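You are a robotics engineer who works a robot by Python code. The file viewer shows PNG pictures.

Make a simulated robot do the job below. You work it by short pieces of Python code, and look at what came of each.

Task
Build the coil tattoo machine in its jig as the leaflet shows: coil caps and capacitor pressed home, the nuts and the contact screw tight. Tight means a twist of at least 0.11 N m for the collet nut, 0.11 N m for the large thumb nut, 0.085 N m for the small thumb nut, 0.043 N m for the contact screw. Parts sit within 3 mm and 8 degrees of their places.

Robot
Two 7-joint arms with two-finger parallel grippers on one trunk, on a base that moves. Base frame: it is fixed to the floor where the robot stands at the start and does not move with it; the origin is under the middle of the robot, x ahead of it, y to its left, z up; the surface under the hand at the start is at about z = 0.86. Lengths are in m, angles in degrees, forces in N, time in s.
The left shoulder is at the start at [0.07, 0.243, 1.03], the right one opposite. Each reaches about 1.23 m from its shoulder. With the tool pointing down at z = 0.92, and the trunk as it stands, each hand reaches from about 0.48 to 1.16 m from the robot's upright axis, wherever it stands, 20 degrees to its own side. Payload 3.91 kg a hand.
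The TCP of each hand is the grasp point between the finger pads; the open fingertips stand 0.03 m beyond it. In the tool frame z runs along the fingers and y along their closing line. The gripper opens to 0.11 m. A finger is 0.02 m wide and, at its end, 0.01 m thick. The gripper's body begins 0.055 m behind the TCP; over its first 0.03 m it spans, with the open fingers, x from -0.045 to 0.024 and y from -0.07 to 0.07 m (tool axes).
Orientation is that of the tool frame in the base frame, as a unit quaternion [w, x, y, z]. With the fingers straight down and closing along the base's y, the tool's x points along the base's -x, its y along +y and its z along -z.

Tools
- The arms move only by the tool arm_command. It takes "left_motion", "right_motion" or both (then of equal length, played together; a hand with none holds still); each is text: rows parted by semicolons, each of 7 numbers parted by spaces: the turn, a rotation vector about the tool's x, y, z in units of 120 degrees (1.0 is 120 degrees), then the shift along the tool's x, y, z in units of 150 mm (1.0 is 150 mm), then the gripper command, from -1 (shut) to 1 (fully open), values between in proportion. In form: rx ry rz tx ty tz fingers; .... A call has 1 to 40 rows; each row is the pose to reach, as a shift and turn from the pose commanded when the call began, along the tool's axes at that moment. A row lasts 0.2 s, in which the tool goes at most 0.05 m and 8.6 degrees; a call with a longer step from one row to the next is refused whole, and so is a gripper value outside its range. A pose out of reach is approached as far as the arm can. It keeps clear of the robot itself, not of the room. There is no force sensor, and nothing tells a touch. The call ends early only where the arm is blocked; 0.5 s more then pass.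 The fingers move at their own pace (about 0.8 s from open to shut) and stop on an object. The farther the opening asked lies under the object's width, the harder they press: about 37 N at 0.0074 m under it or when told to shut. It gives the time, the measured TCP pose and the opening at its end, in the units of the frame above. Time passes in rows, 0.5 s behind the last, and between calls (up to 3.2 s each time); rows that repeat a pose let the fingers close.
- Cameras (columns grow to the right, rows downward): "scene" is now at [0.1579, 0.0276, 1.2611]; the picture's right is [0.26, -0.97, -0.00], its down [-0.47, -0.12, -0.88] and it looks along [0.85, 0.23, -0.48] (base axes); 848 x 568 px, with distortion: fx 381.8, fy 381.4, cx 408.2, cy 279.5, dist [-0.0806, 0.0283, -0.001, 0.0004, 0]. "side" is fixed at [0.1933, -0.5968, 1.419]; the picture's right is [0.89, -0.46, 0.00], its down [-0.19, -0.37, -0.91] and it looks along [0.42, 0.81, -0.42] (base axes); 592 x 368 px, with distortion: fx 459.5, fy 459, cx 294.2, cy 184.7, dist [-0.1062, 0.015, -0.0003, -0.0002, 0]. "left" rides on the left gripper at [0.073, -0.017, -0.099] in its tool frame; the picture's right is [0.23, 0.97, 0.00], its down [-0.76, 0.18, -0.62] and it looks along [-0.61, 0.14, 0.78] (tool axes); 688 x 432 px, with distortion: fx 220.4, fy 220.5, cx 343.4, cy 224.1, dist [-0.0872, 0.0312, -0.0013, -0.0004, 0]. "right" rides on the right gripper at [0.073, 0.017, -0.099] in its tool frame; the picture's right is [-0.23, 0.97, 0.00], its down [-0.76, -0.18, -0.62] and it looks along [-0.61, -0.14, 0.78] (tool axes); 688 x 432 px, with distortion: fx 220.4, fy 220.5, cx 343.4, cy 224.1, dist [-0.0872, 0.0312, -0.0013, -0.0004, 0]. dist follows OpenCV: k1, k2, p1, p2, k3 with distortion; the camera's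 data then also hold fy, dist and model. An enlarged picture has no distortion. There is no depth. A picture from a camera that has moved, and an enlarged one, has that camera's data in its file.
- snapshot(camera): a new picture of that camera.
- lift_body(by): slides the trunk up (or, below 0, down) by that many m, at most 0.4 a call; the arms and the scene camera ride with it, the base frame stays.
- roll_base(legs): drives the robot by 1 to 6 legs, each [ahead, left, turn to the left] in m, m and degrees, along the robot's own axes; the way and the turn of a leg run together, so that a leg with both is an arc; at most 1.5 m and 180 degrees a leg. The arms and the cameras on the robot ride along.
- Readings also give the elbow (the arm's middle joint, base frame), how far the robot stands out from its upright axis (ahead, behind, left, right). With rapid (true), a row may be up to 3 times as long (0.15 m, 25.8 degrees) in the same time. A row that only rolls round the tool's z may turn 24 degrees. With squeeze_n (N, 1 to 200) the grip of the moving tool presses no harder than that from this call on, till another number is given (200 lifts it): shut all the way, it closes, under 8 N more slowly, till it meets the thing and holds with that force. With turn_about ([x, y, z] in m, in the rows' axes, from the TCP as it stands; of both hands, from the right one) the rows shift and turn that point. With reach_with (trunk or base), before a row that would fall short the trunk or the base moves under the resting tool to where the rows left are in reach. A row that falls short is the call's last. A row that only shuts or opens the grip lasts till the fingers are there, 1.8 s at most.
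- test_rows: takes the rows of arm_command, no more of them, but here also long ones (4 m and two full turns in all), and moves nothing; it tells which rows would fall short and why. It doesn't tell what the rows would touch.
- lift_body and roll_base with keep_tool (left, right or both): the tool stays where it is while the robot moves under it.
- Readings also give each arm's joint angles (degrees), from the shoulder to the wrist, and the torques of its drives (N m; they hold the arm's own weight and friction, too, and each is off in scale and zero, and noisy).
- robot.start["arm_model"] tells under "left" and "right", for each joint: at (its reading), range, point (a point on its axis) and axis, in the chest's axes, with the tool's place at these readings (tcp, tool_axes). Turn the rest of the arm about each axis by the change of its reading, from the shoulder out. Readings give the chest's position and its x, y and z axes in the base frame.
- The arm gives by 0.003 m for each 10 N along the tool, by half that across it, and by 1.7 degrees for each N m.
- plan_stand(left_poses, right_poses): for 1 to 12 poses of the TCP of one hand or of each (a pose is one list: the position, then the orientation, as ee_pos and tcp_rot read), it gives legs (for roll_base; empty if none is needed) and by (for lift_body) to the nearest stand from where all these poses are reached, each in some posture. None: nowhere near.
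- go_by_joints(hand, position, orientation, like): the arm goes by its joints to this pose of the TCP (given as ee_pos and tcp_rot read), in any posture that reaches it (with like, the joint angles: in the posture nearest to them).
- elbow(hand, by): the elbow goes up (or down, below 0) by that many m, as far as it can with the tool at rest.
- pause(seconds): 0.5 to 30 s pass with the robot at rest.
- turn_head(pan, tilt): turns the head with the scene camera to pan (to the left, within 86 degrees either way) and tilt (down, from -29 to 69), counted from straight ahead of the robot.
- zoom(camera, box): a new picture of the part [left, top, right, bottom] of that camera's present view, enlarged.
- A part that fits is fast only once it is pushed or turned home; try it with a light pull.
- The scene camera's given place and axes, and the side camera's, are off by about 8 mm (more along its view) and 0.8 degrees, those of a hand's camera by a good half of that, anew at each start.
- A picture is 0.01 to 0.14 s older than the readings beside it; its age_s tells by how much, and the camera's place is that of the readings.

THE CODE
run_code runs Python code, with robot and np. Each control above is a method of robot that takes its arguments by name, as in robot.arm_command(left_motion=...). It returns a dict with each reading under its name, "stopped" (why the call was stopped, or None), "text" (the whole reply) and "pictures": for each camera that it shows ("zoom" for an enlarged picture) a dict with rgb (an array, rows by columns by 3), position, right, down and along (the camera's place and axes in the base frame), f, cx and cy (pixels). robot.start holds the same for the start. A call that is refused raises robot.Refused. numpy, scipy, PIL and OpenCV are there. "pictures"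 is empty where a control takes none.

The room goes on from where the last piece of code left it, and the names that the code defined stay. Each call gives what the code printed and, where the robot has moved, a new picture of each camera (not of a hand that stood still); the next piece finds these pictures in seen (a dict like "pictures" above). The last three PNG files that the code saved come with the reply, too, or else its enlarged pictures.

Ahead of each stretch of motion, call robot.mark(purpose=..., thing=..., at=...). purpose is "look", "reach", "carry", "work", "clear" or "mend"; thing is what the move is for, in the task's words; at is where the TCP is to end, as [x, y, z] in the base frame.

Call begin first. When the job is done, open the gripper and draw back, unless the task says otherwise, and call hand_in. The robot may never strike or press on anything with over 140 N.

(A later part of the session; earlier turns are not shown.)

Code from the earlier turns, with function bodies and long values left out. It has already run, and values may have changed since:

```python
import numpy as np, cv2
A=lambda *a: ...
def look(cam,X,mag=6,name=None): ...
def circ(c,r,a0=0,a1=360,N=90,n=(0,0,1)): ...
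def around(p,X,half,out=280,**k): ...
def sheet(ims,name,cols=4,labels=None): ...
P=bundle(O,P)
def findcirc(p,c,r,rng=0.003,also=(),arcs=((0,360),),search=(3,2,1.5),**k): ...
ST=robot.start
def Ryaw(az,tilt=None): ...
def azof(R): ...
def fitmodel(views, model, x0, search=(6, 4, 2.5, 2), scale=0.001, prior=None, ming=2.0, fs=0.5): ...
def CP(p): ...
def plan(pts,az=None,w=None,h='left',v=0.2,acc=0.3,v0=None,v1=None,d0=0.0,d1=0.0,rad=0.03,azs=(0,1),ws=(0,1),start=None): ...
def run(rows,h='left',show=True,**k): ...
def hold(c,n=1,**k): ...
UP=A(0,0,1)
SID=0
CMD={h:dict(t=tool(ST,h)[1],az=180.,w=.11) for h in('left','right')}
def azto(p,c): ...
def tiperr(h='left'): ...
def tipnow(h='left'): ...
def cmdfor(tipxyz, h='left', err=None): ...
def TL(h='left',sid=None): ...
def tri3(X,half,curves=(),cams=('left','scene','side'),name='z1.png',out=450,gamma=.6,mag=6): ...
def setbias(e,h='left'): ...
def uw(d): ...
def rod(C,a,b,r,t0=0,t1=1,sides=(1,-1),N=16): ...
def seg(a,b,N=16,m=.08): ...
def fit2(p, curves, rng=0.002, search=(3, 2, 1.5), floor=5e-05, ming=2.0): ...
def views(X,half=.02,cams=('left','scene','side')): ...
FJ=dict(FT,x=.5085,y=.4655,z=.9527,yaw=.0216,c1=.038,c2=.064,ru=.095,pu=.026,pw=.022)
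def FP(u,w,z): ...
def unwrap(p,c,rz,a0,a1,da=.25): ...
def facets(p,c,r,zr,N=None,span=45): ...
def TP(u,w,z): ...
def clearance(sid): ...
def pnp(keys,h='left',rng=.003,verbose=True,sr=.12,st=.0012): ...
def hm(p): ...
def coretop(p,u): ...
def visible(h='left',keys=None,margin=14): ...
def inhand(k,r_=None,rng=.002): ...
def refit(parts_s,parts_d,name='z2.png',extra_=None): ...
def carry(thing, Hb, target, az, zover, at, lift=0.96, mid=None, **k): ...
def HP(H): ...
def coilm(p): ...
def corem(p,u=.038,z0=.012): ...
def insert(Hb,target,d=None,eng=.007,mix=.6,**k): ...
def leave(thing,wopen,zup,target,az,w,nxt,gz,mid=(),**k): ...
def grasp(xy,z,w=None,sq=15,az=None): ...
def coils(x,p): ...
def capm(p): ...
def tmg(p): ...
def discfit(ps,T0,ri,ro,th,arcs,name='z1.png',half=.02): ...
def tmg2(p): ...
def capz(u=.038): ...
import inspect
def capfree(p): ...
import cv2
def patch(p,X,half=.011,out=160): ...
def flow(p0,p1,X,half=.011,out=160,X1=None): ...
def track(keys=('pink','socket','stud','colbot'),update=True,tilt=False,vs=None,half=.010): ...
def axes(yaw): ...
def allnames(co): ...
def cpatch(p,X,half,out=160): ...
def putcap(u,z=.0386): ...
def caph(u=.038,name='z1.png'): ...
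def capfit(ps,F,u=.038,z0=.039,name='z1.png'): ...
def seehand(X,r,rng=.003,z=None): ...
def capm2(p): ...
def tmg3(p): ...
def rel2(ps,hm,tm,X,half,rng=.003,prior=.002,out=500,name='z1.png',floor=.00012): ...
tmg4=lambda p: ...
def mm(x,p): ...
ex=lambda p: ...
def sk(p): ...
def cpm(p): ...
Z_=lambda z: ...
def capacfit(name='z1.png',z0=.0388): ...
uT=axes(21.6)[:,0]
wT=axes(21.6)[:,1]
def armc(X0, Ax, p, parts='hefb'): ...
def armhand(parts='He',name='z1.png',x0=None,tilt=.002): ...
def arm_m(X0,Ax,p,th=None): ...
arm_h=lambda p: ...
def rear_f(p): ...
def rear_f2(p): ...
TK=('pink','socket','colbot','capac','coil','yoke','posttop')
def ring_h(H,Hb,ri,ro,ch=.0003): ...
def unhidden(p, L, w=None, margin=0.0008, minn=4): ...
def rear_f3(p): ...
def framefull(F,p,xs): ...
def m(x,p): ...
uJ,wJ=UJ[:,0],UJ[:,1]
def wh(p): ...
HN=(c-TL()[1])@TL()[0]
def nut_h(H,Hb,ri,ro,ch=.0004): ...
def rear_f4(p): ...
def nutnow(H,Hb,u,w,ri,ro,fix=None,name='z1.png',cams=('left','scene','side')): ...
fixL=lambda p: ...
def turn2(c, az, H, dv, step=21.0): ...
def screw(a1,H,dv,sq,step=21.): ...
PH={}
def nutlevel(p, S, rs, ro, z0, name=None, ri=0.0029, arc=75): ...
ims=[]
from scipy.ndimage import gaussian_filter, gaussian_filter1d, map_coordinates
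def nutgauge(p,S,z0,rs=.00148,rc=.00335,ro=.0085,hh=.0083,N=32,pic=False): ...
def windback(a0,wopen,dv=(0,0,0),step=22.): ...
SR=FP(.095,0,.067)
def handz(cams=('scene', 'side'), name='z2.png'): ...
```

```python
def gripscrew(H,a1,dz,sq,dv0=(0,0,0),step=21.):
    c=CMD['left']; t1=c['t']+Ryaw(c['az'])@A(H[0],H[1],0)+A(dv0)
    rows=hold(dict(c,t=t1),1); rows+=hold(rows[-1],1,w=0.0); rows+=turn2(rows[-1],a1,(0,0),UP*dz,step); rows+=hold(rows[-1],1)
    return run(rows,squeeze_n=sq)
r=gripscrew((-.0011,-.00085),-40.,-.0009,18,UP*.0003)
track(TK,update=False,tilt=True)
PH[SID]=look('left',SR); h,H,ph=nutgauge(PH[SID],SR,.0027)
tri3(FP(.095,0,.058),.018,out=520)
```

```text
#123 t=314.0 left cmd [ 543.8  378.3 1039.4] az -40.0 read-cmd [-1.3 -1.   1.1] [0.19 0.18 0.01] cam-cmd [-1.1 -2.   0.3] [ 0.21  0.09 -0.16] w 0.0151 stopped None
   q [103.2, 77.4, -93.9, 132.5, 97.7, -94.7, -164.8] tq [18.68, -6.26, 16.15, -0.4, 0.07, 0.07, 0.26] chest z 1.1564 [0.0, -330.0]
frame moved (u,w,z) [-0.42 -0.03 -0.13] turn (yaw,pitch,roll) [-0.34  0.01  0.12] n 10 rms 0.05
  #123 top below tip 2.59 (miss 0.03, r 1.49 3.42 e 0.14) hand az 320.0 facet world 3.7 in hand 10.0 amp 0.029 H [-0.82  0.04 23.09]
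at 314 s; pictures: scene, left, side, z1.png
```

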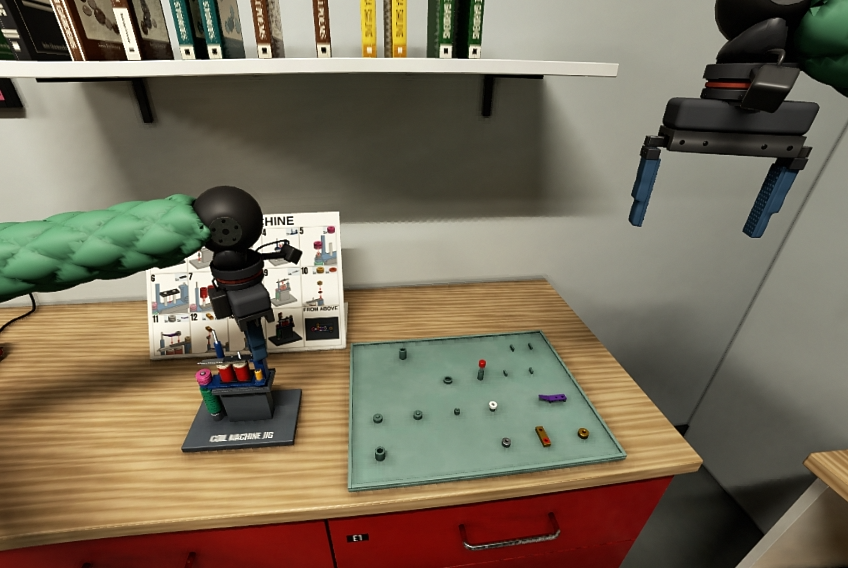

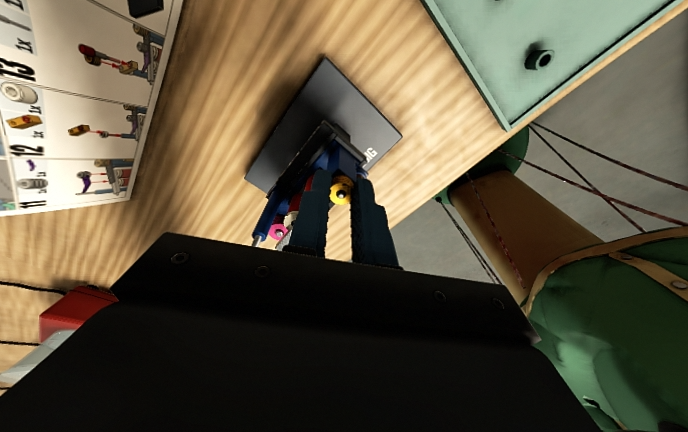

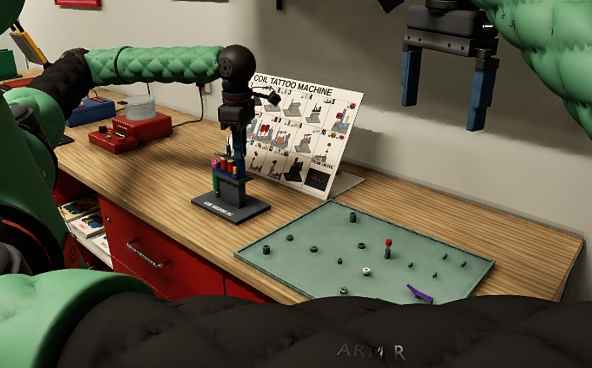

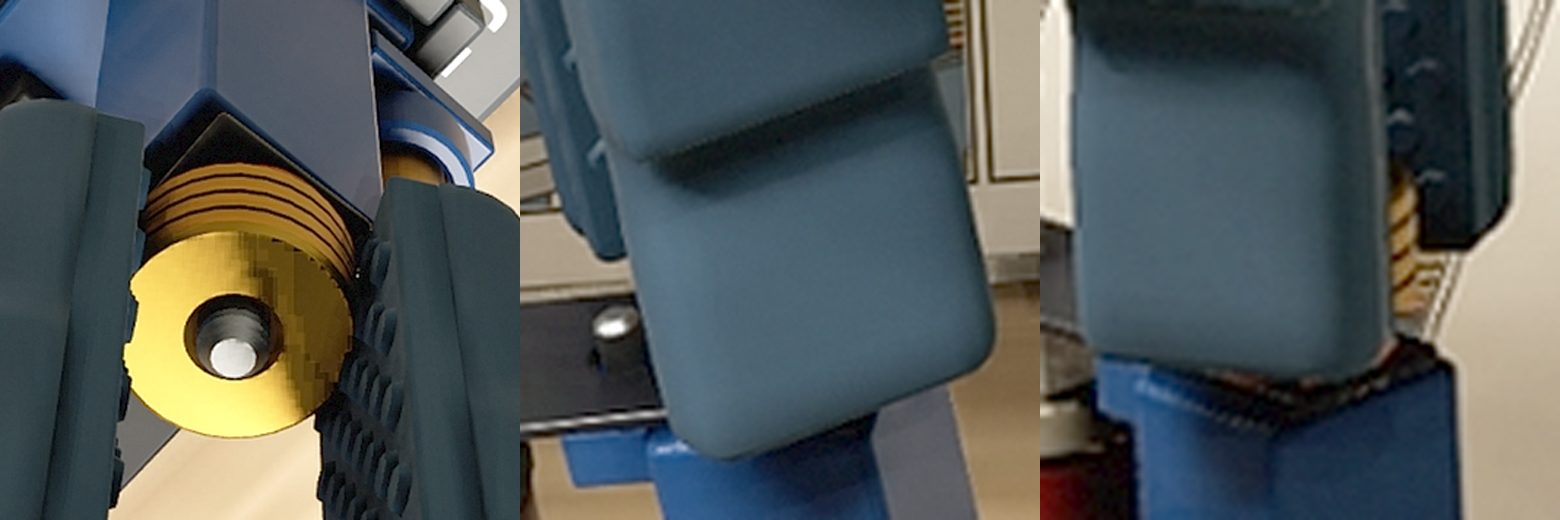

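```python
def cycle(a0,a1,wopen,dz,sq,dv0=(0,0,0),step=21.):
    c=CMD['left']; rows=hold(c,1,w=wopen); rows+=turn2(rows[-1],a0,(0,0),A(dv0)+UP*(-dz),22.); rows+=hold(rows[-1],1); run(rows,show=False,squeeze_n=sq)
    rows=hold(CMD['left'],1,w=0.0); rows+=turn2(rows[-1],a1,(0,0),UP*dz,step); rows+=hold(rows[-1],1); return run(rows,squeeze_n=sq)
r=cycle(290.,-40.,.024,-.0008,23,dv0=UP*.0002-uJ*.0003)
track(TK,update=False,tilt=True)
PH[SID]=look('left',SR); h,H,ph=nutgauge(PH[SID],SR,.0033)
tri3(FP(.095,0,.058),.018,out=520)
```

```text
#125 t=323.4 left cmd [ 543.7  378.5 1039.6] az -40.0 read-cmd [-0.8 -0.6  2.4] [-0.36  0.01 -0.13] cam-cmd [-1.8 -1.   1.5] [-0.22  0.06 -0.18] w 0.0161 stopped None
   q [102.7, 77.7, -93.2, 132.5, 97.9, -94.5, -165.1] tq [17.66, -4.76, 14.41, -1.1, -0.37, -0.63, 0.17] chest z 1.1572 [0.0, -330.0]
frame moved (u,w,z) [-1.48 -0.26 -0.22] turn (yaw,pitch,roll) [-0.73 -0.06 -0.08] n 11 rms 0.04
  #125 top below tip 3.29 (miss 0.01, r 1.47 3.36 e 0.09) hand az 320.0 facet world 1.5 in hand 7.7 amp 0.029 H [-0.63 -0.06 23.99]
at 323 s; pictures: scene, side, z1.png
```

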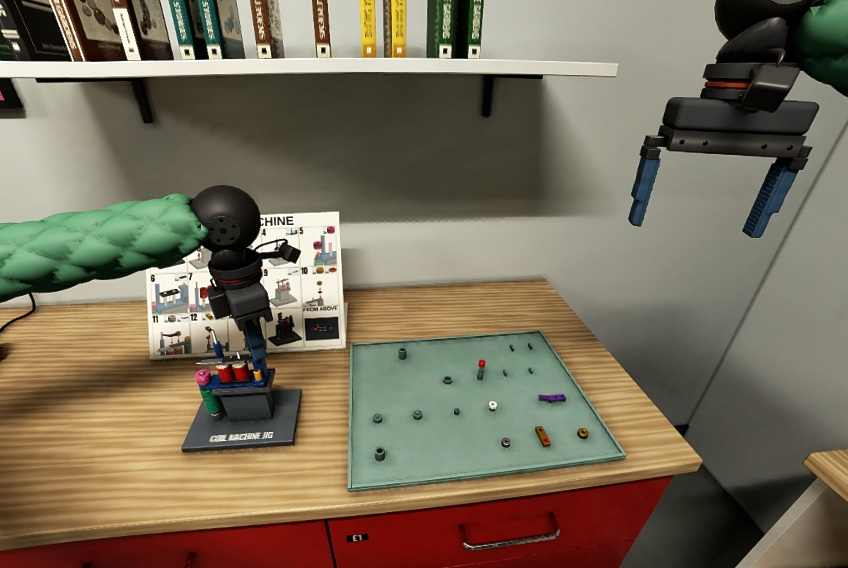

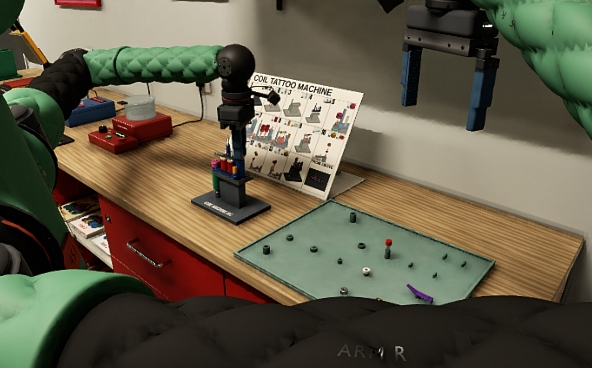

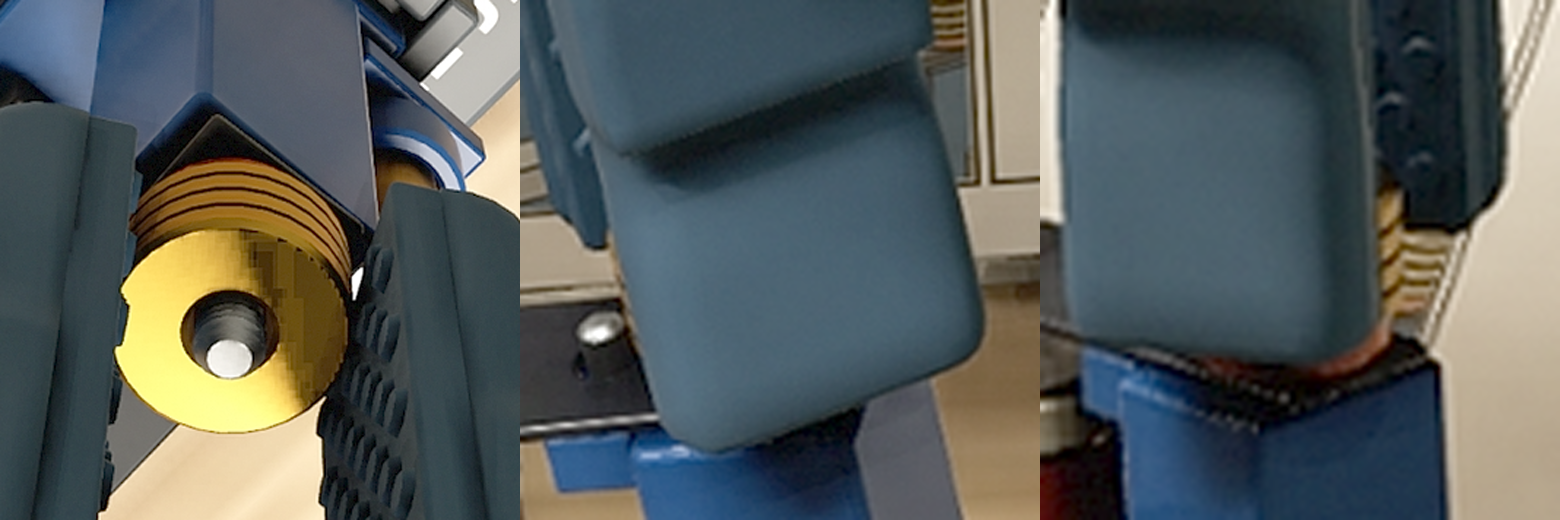

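```python
r=cycle(290.,95.,.024,-.0004,24,dv0=uJ*.0006+wJ*.0001)
track(TK,update=False,tilt=True)
PH[SID]=look('left',SR); h,H,ph=nutgauge(PH[SID],SR,.0036)
tri3(FP(.095,0,.058),.018,out=520)
```

```text
#127 t=331.5 left cmd [ 544.1  378.  1039.6] az 95.0 read-cmd [-1.3 -1.2  1.1] [-0.01  0.16  0.11] cam-cmd [-1.7 -1.8  0.6] [ 0.13  0.09 -0.01] w 0.016 stopped None
   q [105.0, 77.4, -96.2, 132.5, 97.8, -94.1, -29.7] tq [19.58, -8.07, 15.86, -1.3, -0.49, 0.08, 0.05] chest z 1.1607 [140.0, -200.0]
frame moved (u,w,z) [-0.77 -0.28 -0.17] turn (yaw,pitch,roll) [-0.78 -0.01 -0.23] n 10 rms 0.04
  #127 top below tip 3.75 (miss 0.02, r 1.55 3.42 e 0.21) hand az 95.0 facet world 9.5 in hand 4.5 amp 0.028 H [ 0.38  0.01 24.45]
at 331 s; pictures: scene, left, side, z1.png
```

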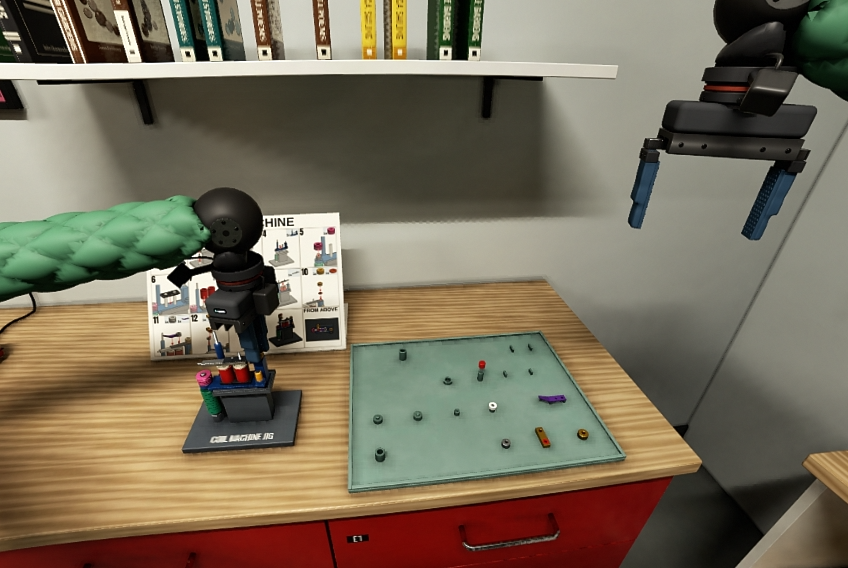

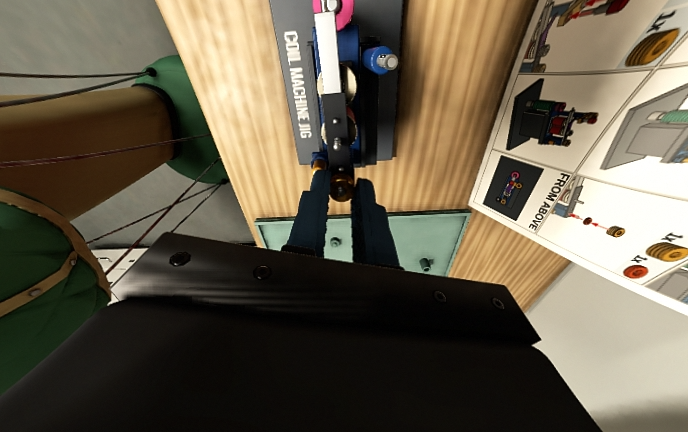

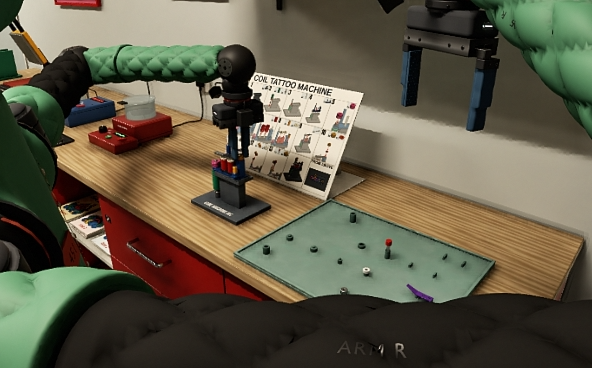

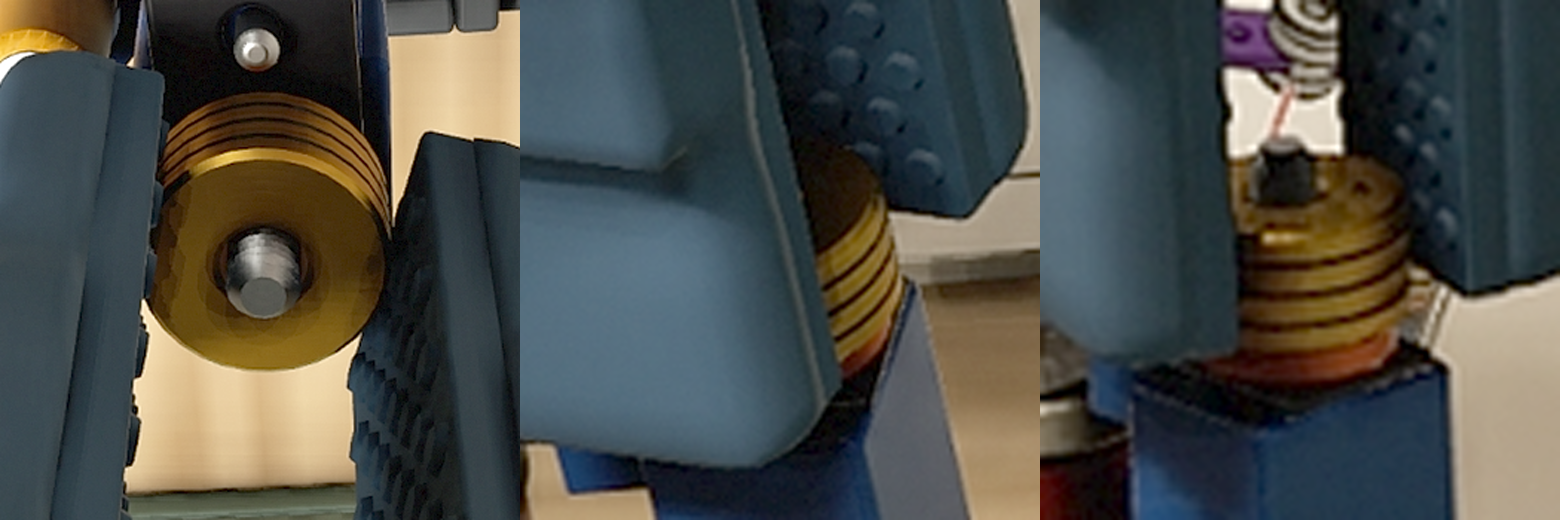

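```python
r=screw(33.,(0.0002,0),UP*-.0002,24,step=16)
track(TK,update=False,tilt=True)
PH[SID]=look('left',SR); h,H,ph=nutgauge(PH[SID],SR,.0038)
```

```text
#128 t=332.8 left cmd [ 543.9  378.1 1039.4] az 33.0 read-cmd [-1.1 -0.5  1.4] [0.  0.  0.1] cam-cmd [-0.1 -0.2  1.3] [-0.03  0.28  0.02] w 0.016 stopped None
   q [104.0, 77.5, -95.0, 132.4, 97.8, -94.3, -91.8] tq [19.02, -7.78, 15.59, 0.04, -0.04, -0.1, 0.22] chest z 1.1604 [80.0, -260.0]
frame moved (u,w,z) [-0.36 -0.27 -0.32] turn (yaw,pitch,roll) [-0.77 -0.06 -0.12] n 10 rms 0.03
  #128 top below tip 3.59 (miss 0.01, r 1.50 3.38 e 0.05) hand az 33.0 facet world 7.9 in hand 8.6 amp 0.028 H [-1.02  0.01 24.09]
at 333 s; pictures: scene, left, side, 1485_zoom.png, 1486_zoom.png, 1487_zoom.png
```

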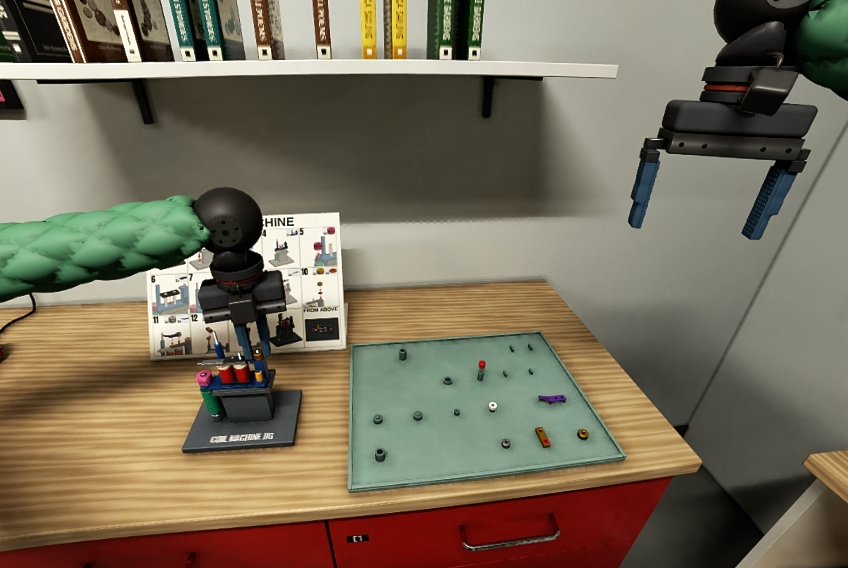

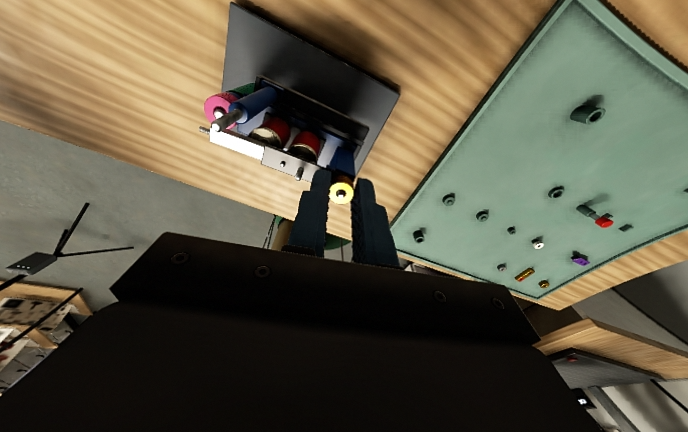

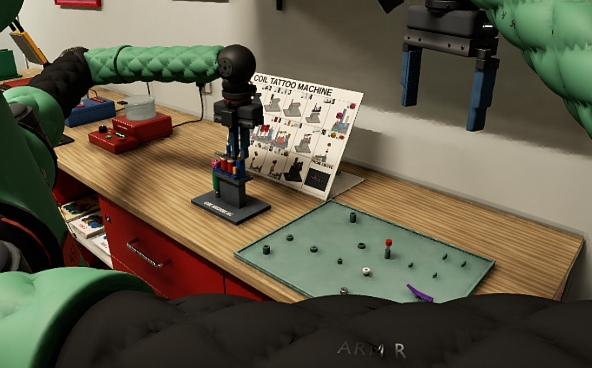

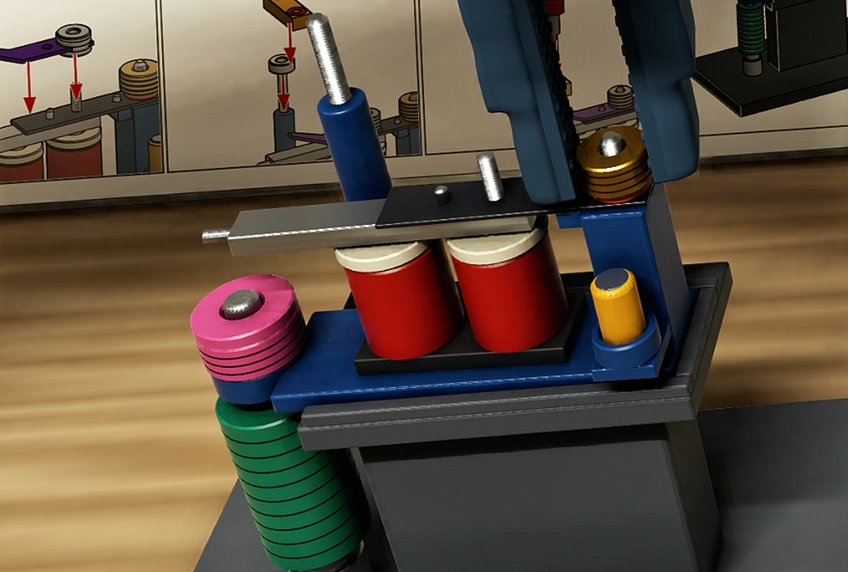

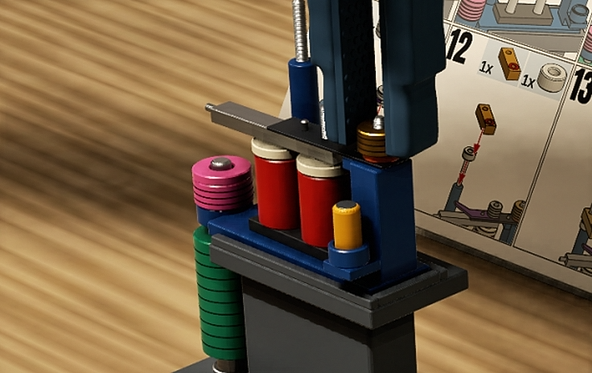

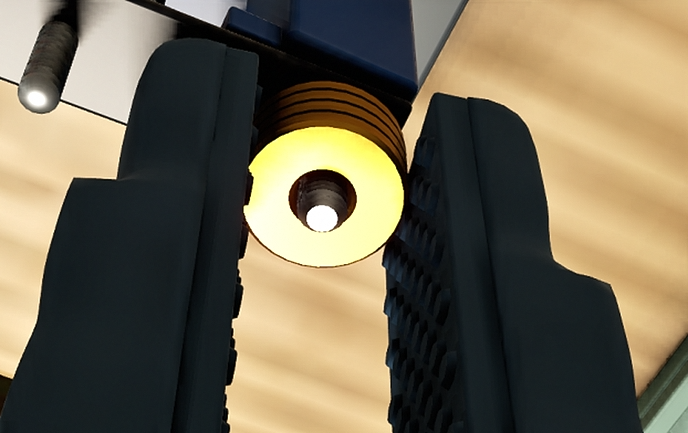

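```python
r=screw(3.,(-.0005,0),UP*0,32,step=10)
track(TK,update=False,tilt=True)
PH[SID]=look('left',SR); h,H,ph=nutgauge(PH[SID],SR,.0036)
tri3(FP(.06,0,.045),.055,cams=('scene','side'),out=700,name='z3.png')
```

```text
#129 t=333.9 left cmd [ 543.9  377.9 1039.4] az 3.0 read-cmd [-0.8 -0.6  1.6] [-0.11 -0.12  0.44] cam-cmd [-1.  -0.2  1.7] [-0.11 -0.07  0.32] w 0.0149 stopped None
   q [102.0, 77.7, -92.8, 132.6, 97.4, -94.4, -121.4] tq [18.16, -4.82, 15.16, 0.25, -0.03, -0.85, -0.1] chest z 1.1603 [50.0, -290.0]
frame moved (u,w,z) [-0.3  -0.28 -0.09] turn (yaw,pitch,roll) [-0.76 -0.03  0.05] n 11 rms 0.07
  #129 top below tip 3.58 (miss 0.01, r 1.50 3.37 e 0.07) hand az 3.0 facet world 7.5 in hand 4.5 amp 0.027 H [-1.24 -0.01 24.08]
at 334 s; pictures: scene, left, side, z3.png
```

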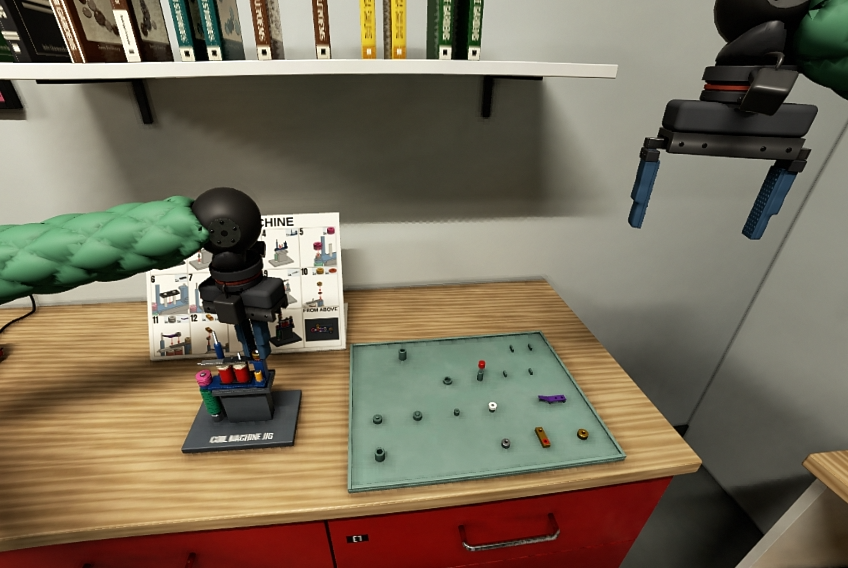

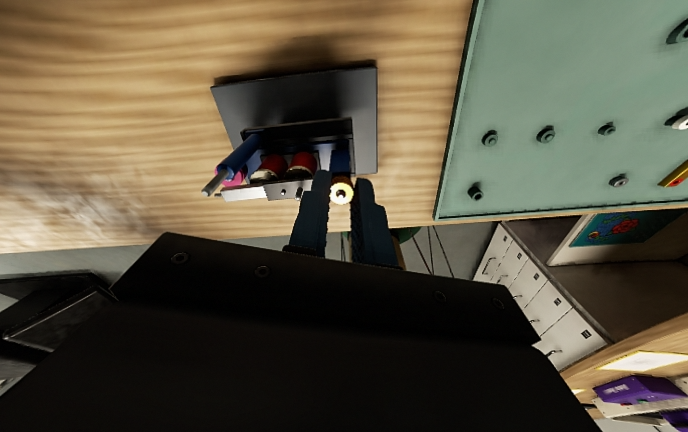

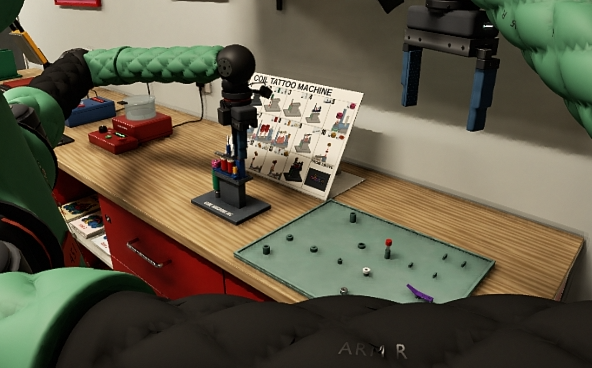

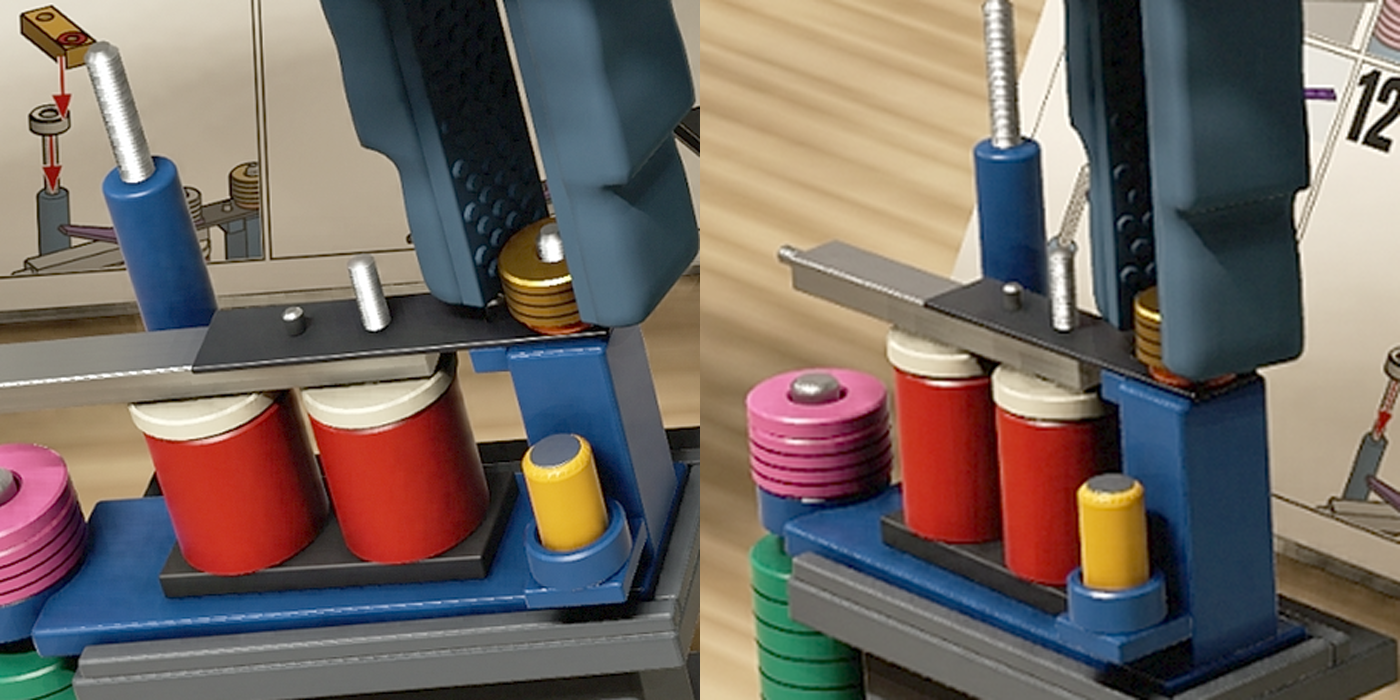

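```python
print(P['p1'],P['p2'])
SP=lambda u,w,z=0: P['p1']+uT*u+wT*w+UP*z
cur=[seg(SP(u,-.012,-.0012),SP(u,.012,-.0012)) for u in(-.025,-.015,-.005,.005)]
tri3(SP(-.018,0,-.002),.035,cams=('scene','side'),curves=cur,out=750)
```

```text
[ 0.7157 -0.1149  0.8768] [ 0.7113 -0.1037  0.8767]
at 334 s; pictures: z1.png
```

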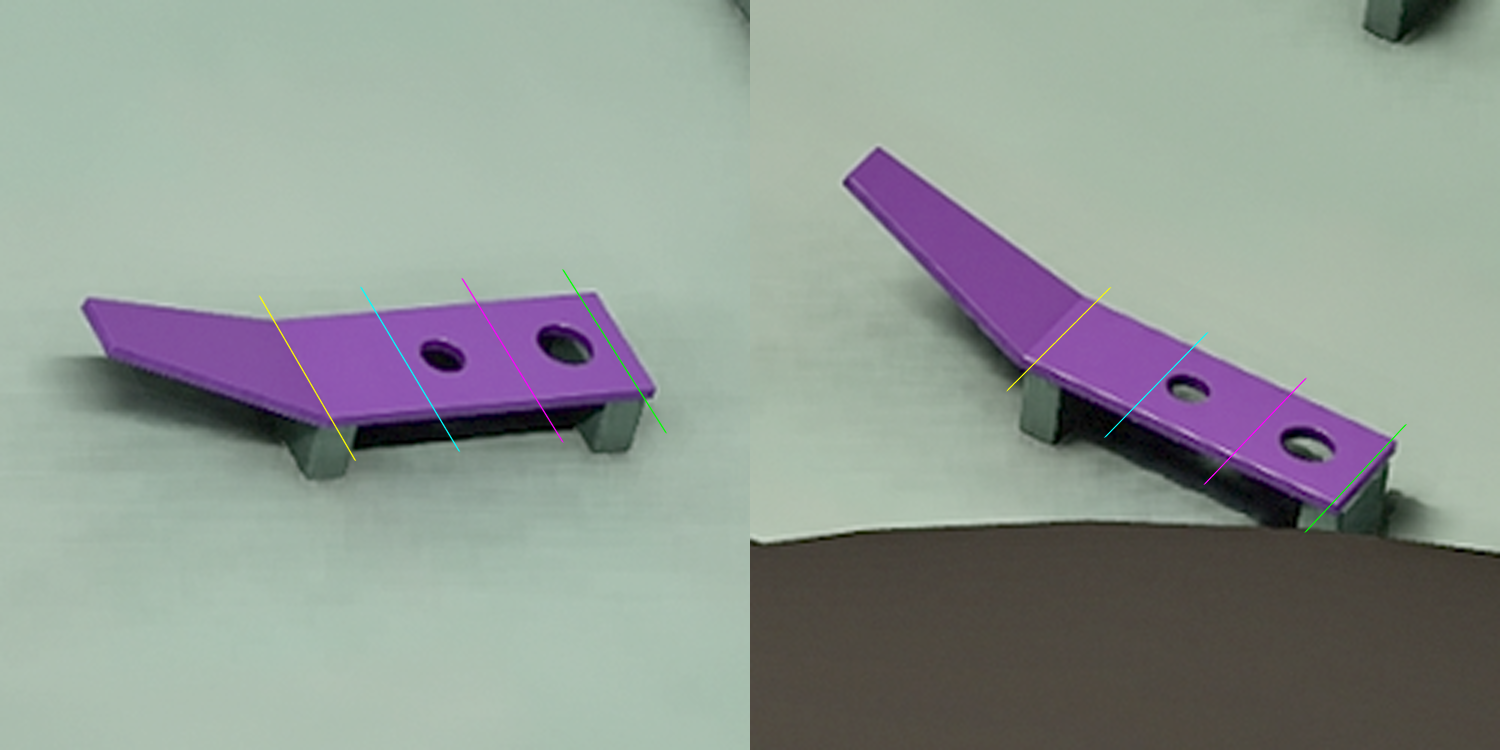

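```python
setbias(A(-.001,-.0004,.0012))
GS=SP(-.011,0,0)
r=leave('large thumb nut',.024,FJ['z']+.078,GS+UP*.003,111.6,.024,'front spring',GS[2]-.0023,mid=[FP(.14,-.004,.078)])
print(visible()); pnp([k for k in visible() if k not in('p1','p2')] or ['p1','p2'])
def sprc(X0,Ax,p,th=.0012):
    Q=lambda u,w,z=0: X0+Ax@A(u,w,z); az=azto(p,X0); n=Ax[:,2]
    return [circ(Q(0,0,-.0001),.0025,az-70,az+70,16,n=n),circ(Q(-.012,0,-.0001),.002,az-70,az+70,14,n=n),seg(Q(-.024,.006,-.0002),Q(.005,.006,-.0002),N=40),seg(Q(-.024,-.006,-th),Q(.005,-.006,-th),N=40),seg(Q(.006,-.005,-.0002 if p['cam']=='left' else -th),Q(.006,.005,-.0002 if p['cam']=='left' else -th))]
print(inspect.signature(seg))
tri3(GS,.025,lambda p: unhidden(p,sprc(P['p1'],axes(21.6),p)),out=520)
track(TK)
tri3(FP(.06,0,.045),.055,cams=('scene','side'),out=700,name='z3.png')
```

```text
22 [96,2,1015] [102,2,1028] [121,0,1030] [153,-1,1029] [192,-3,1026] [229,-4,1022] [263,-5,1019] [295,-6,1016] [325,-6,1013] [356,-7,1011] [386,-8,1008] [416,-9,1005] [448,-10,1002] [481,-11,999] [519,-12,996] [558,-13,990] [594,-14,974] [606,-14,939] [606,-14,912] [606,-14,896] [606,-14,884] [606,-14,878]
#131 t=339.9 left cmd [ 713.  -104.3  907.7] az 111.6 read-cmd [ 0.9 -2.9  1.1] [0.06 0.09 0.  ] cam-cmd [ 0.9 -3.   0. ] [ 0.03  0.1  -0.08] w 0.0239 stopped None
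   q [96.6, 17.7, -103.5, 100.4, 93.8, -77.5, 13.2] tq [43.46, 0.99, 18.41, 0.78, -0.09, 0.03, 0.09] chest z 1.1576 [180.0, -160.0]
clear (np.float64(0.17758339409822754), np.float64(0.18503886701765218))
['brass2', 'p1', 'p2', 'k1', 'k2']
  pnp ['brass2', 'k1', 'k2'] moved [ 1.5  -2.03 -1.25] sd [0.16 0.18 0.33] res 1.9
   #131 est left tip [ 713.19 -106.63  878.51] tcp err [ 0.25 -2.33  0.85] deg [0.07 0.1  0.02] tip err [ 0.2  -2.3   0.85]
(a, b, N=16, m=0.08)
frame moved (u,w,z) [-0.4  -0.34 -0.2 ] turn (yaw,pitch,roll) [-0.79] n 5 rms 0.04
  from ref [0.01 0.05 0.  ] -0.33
at 340 s; pictures: scene, left, side, z1.png, z3.png
```

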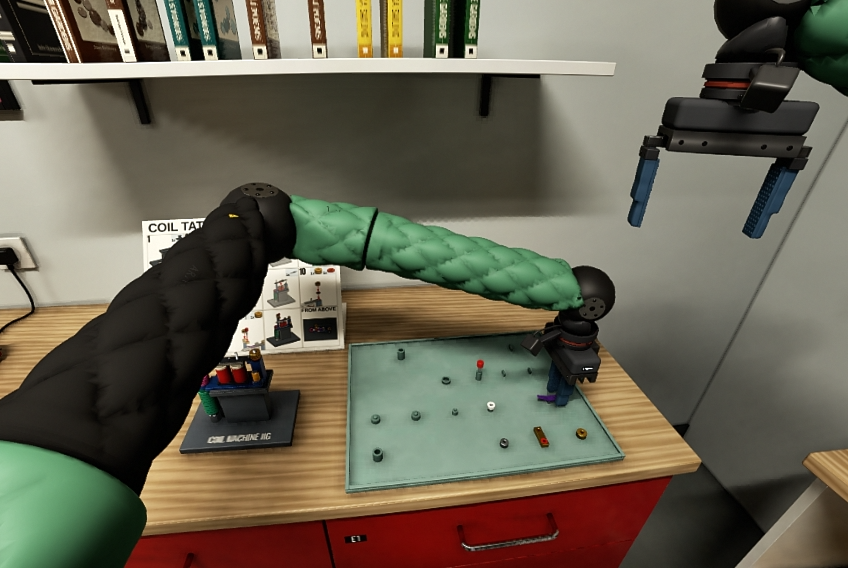

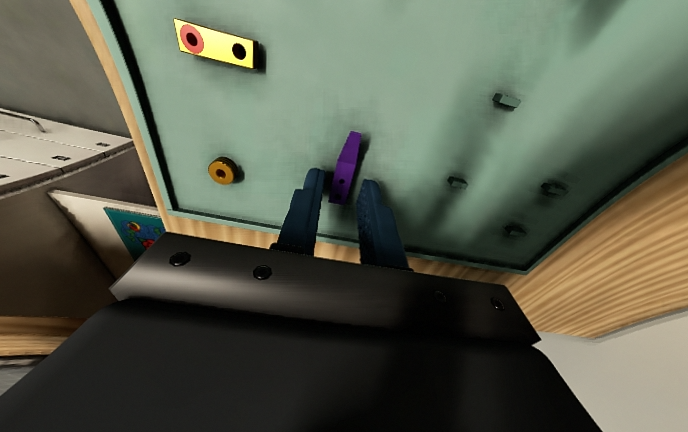

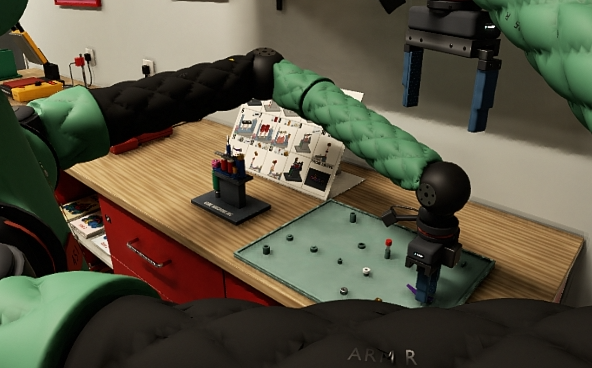

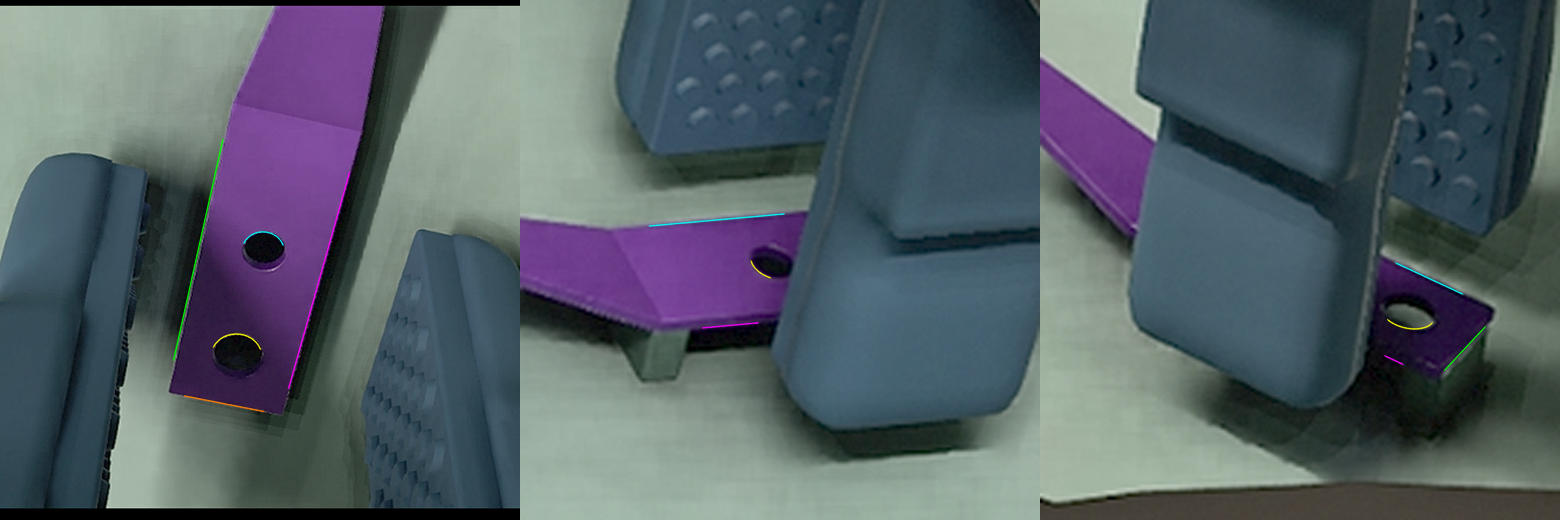

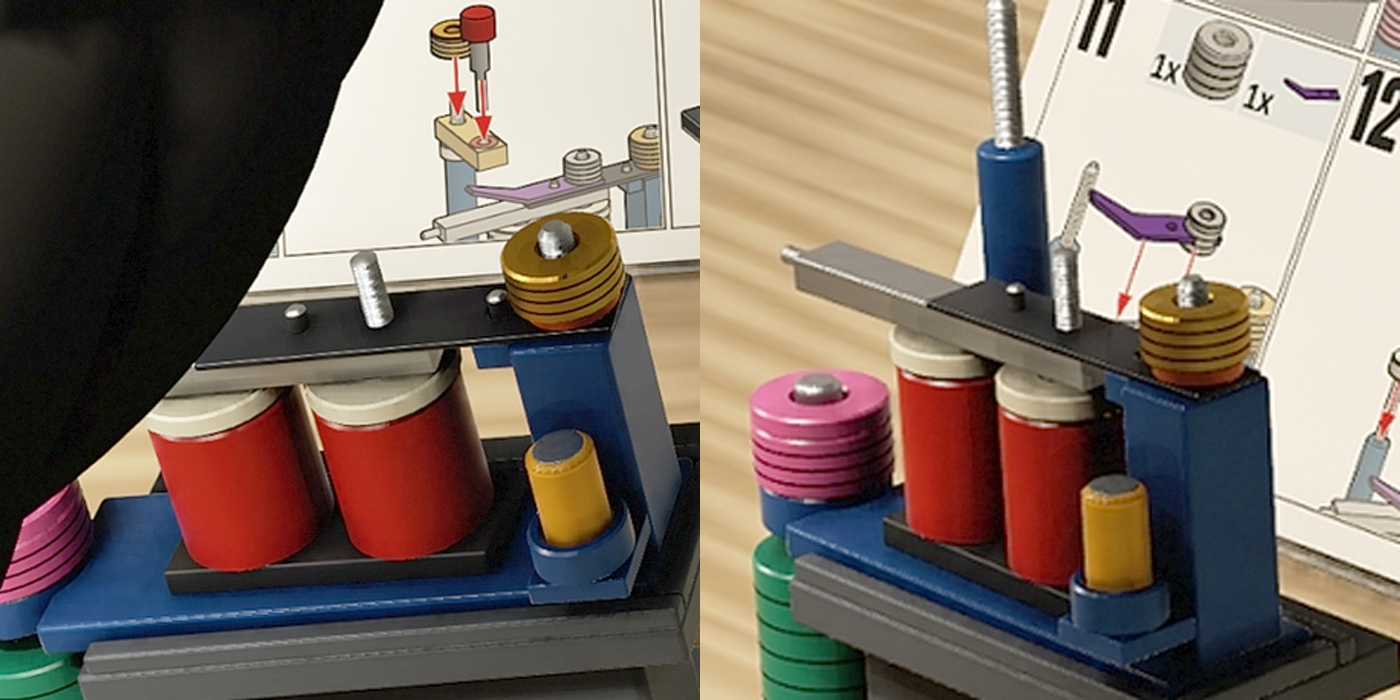

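```python
def fing(p):
    R_,t_=TL(); w=ST['left_grip_width']; C=(CP(p)-t_)@R_; L=[]; T=lambda *a: t_+R_@A(*a)
    for s in(1,-1):
        y=s*w/2
        if C[1]*s<w/2: L+=[seg(T(-.009,y,.03),T(.009,y,.03),N=24)]
    return unhidden(p,L,margin=0.0) if False else L
vs=views(GS,.03,('scene','side'))
for c,p in vs.items():
    L=fing(p)[0]; L=L[:11] if False else L
    R_,t_=TL(); w=ST['left_grip_width']; part=[q for q in L if not(-1<((q-t_)@R_)[0]<0.0 if c=='scene' else ((q-t_)@R_)[0]>-.001)]
    f=fit2(p,[np.array(part)],.002); print(c,(f['x']*1e3).round(2),f['rms'],f['inl'])
sheet([around(p,tipnow(),.022,600,gamma=.6,curves=fing(p)) for p in vs.values()],'z1.png')
vj={k:look(k,FP(.07,0,.05),mag=6) for k in ('scene','side')}
def m(x,p):
    S=FP(x[0],x[1],0); Pn=FP(x[0]-.012,x[2],0); az=azto(p,S)
    return rod(CP(p),S+UP*.0525,S+UP*.060,.00195,N=12)+rod(CP(p),Pn+UP*.0518,Pn+UP*.0538,.0015,N=5)+[circ(S+UP*x[3],.00195,az-65,az+65,12),circ(Pn+UP*x[3],.0015,az-65,az+65,10)]+rod(CP(p),FP(.095+x[4],x[5],.0635),FP(.095+x[4],x[5],.0655),.00245,N=4)[:0]+[seg(FP(.045,x[2]-.007,x[3]-.0011),FP(.078,x[1]-.007,x[3]-.0011))]
x,e=fitmodel(list(vj.values()),m,[.066,0,0,.0512,0,0],search=(5,3,2,1.5),prior=[.001,.001,.001,.001,.001,.001]); print((x*1e3).round(2),e)
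sheet([around(p,FP(.066,0,.055),.022,600,gamma=.6,curves=m(x,p)+[circ(FP(x[0],x[1],.0637),.0012)]) for p in vj.values()],'z2.png'); XAS=x
```

```text
scene [-0.05 -0.25] 0.08724131191059402 0.9704552789673678
side [ 0.05 -0.13] 0.24006416682378437 0.8126624401479654
[66.11 -0.78 -1.63 51.36  0.    0.  ] [(0.34, 0.97), (0.41, 0.97)]
at 340 s; pictures: z1.png, z2.png
```

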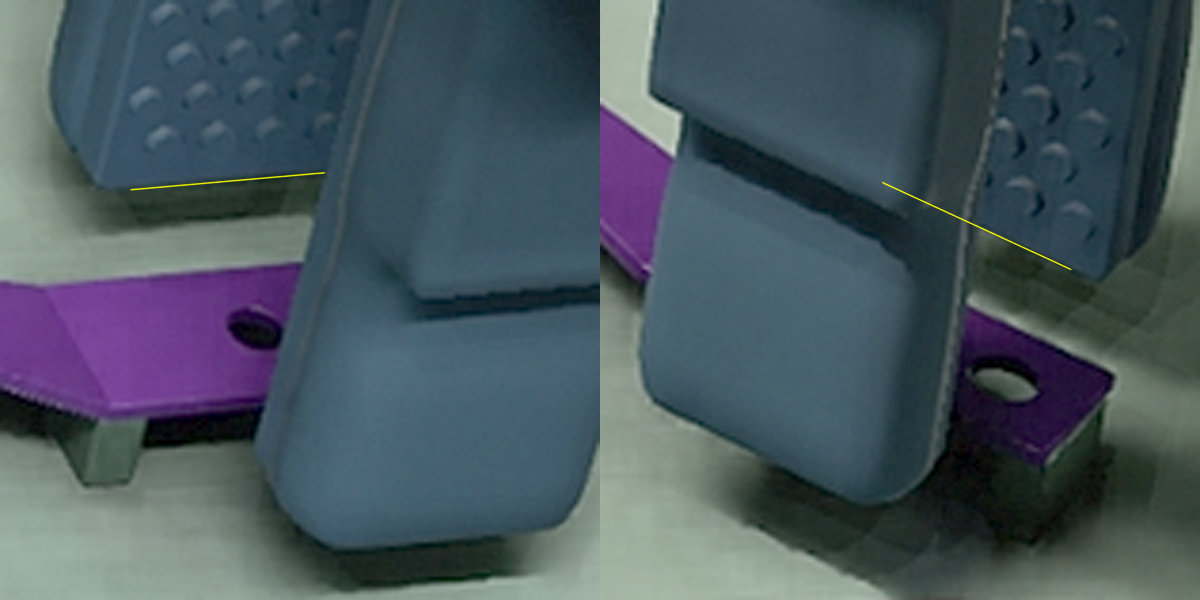

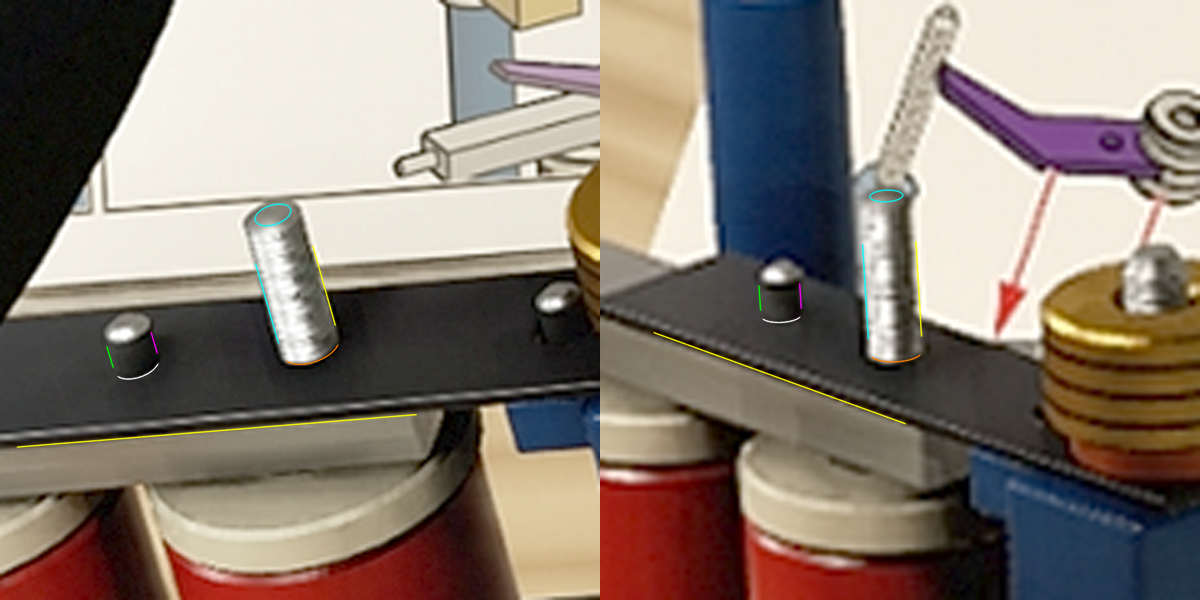

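```python
tg=A(GS[0],GS[1],GS[2]-.0025)
rows=plan([cmdfor(tg)],v=.02,acc=.1); rows+=hold(rows[-1],1); r=run(rows)
pnp(['brass2','k1','k2','p1','p2'])
print('tip-target',((tipnow()-GS)@axes(21.6)*1e3).round(2))
vs=views(GS,.03,('scene','side'))
sheet([around(p,tipnow(),.022,600,gamma=.6,curves=fing(p)) for p in vs.values()],'z1.png')
```

```text
#132 t=340.8 left cmd [ 711.5 -102.3  903.4] az 111.6 read-cmd [ 0.3 -1.5 -0. ] [0.06 0.09 0.  ] cam-cmd [ 0.4 -2.   0.1] [ 0.    0.13 -0.09] w 0.0239 stopped None
   q [96.4, 18.0, -103.7, 100.8, 93.4, -77.3, 13.4] tq [43.84, 1.03, 18.2, 0.78, -0.09, -0.06, 0.2] chest z 1.1576 [180.0, -160.0]
  pnp ['brass2', 'k1', 'k2', 'p1', 'p2'] moved [-0.87  0.91 -0.88] sd [0.1  0.12 0.17] res 2.1
   #132 est left tip [ 710.83 -103.74  873.37] tcp err [-0.62 -1.43 -0.03] deg [0.03 0.08 0.03] tip err [-0.67 -1.41 -0.03]
tip-target [-1.14 -0.48 -3.38]
at 341 s; pictures: scene, left, side, z1.png
```

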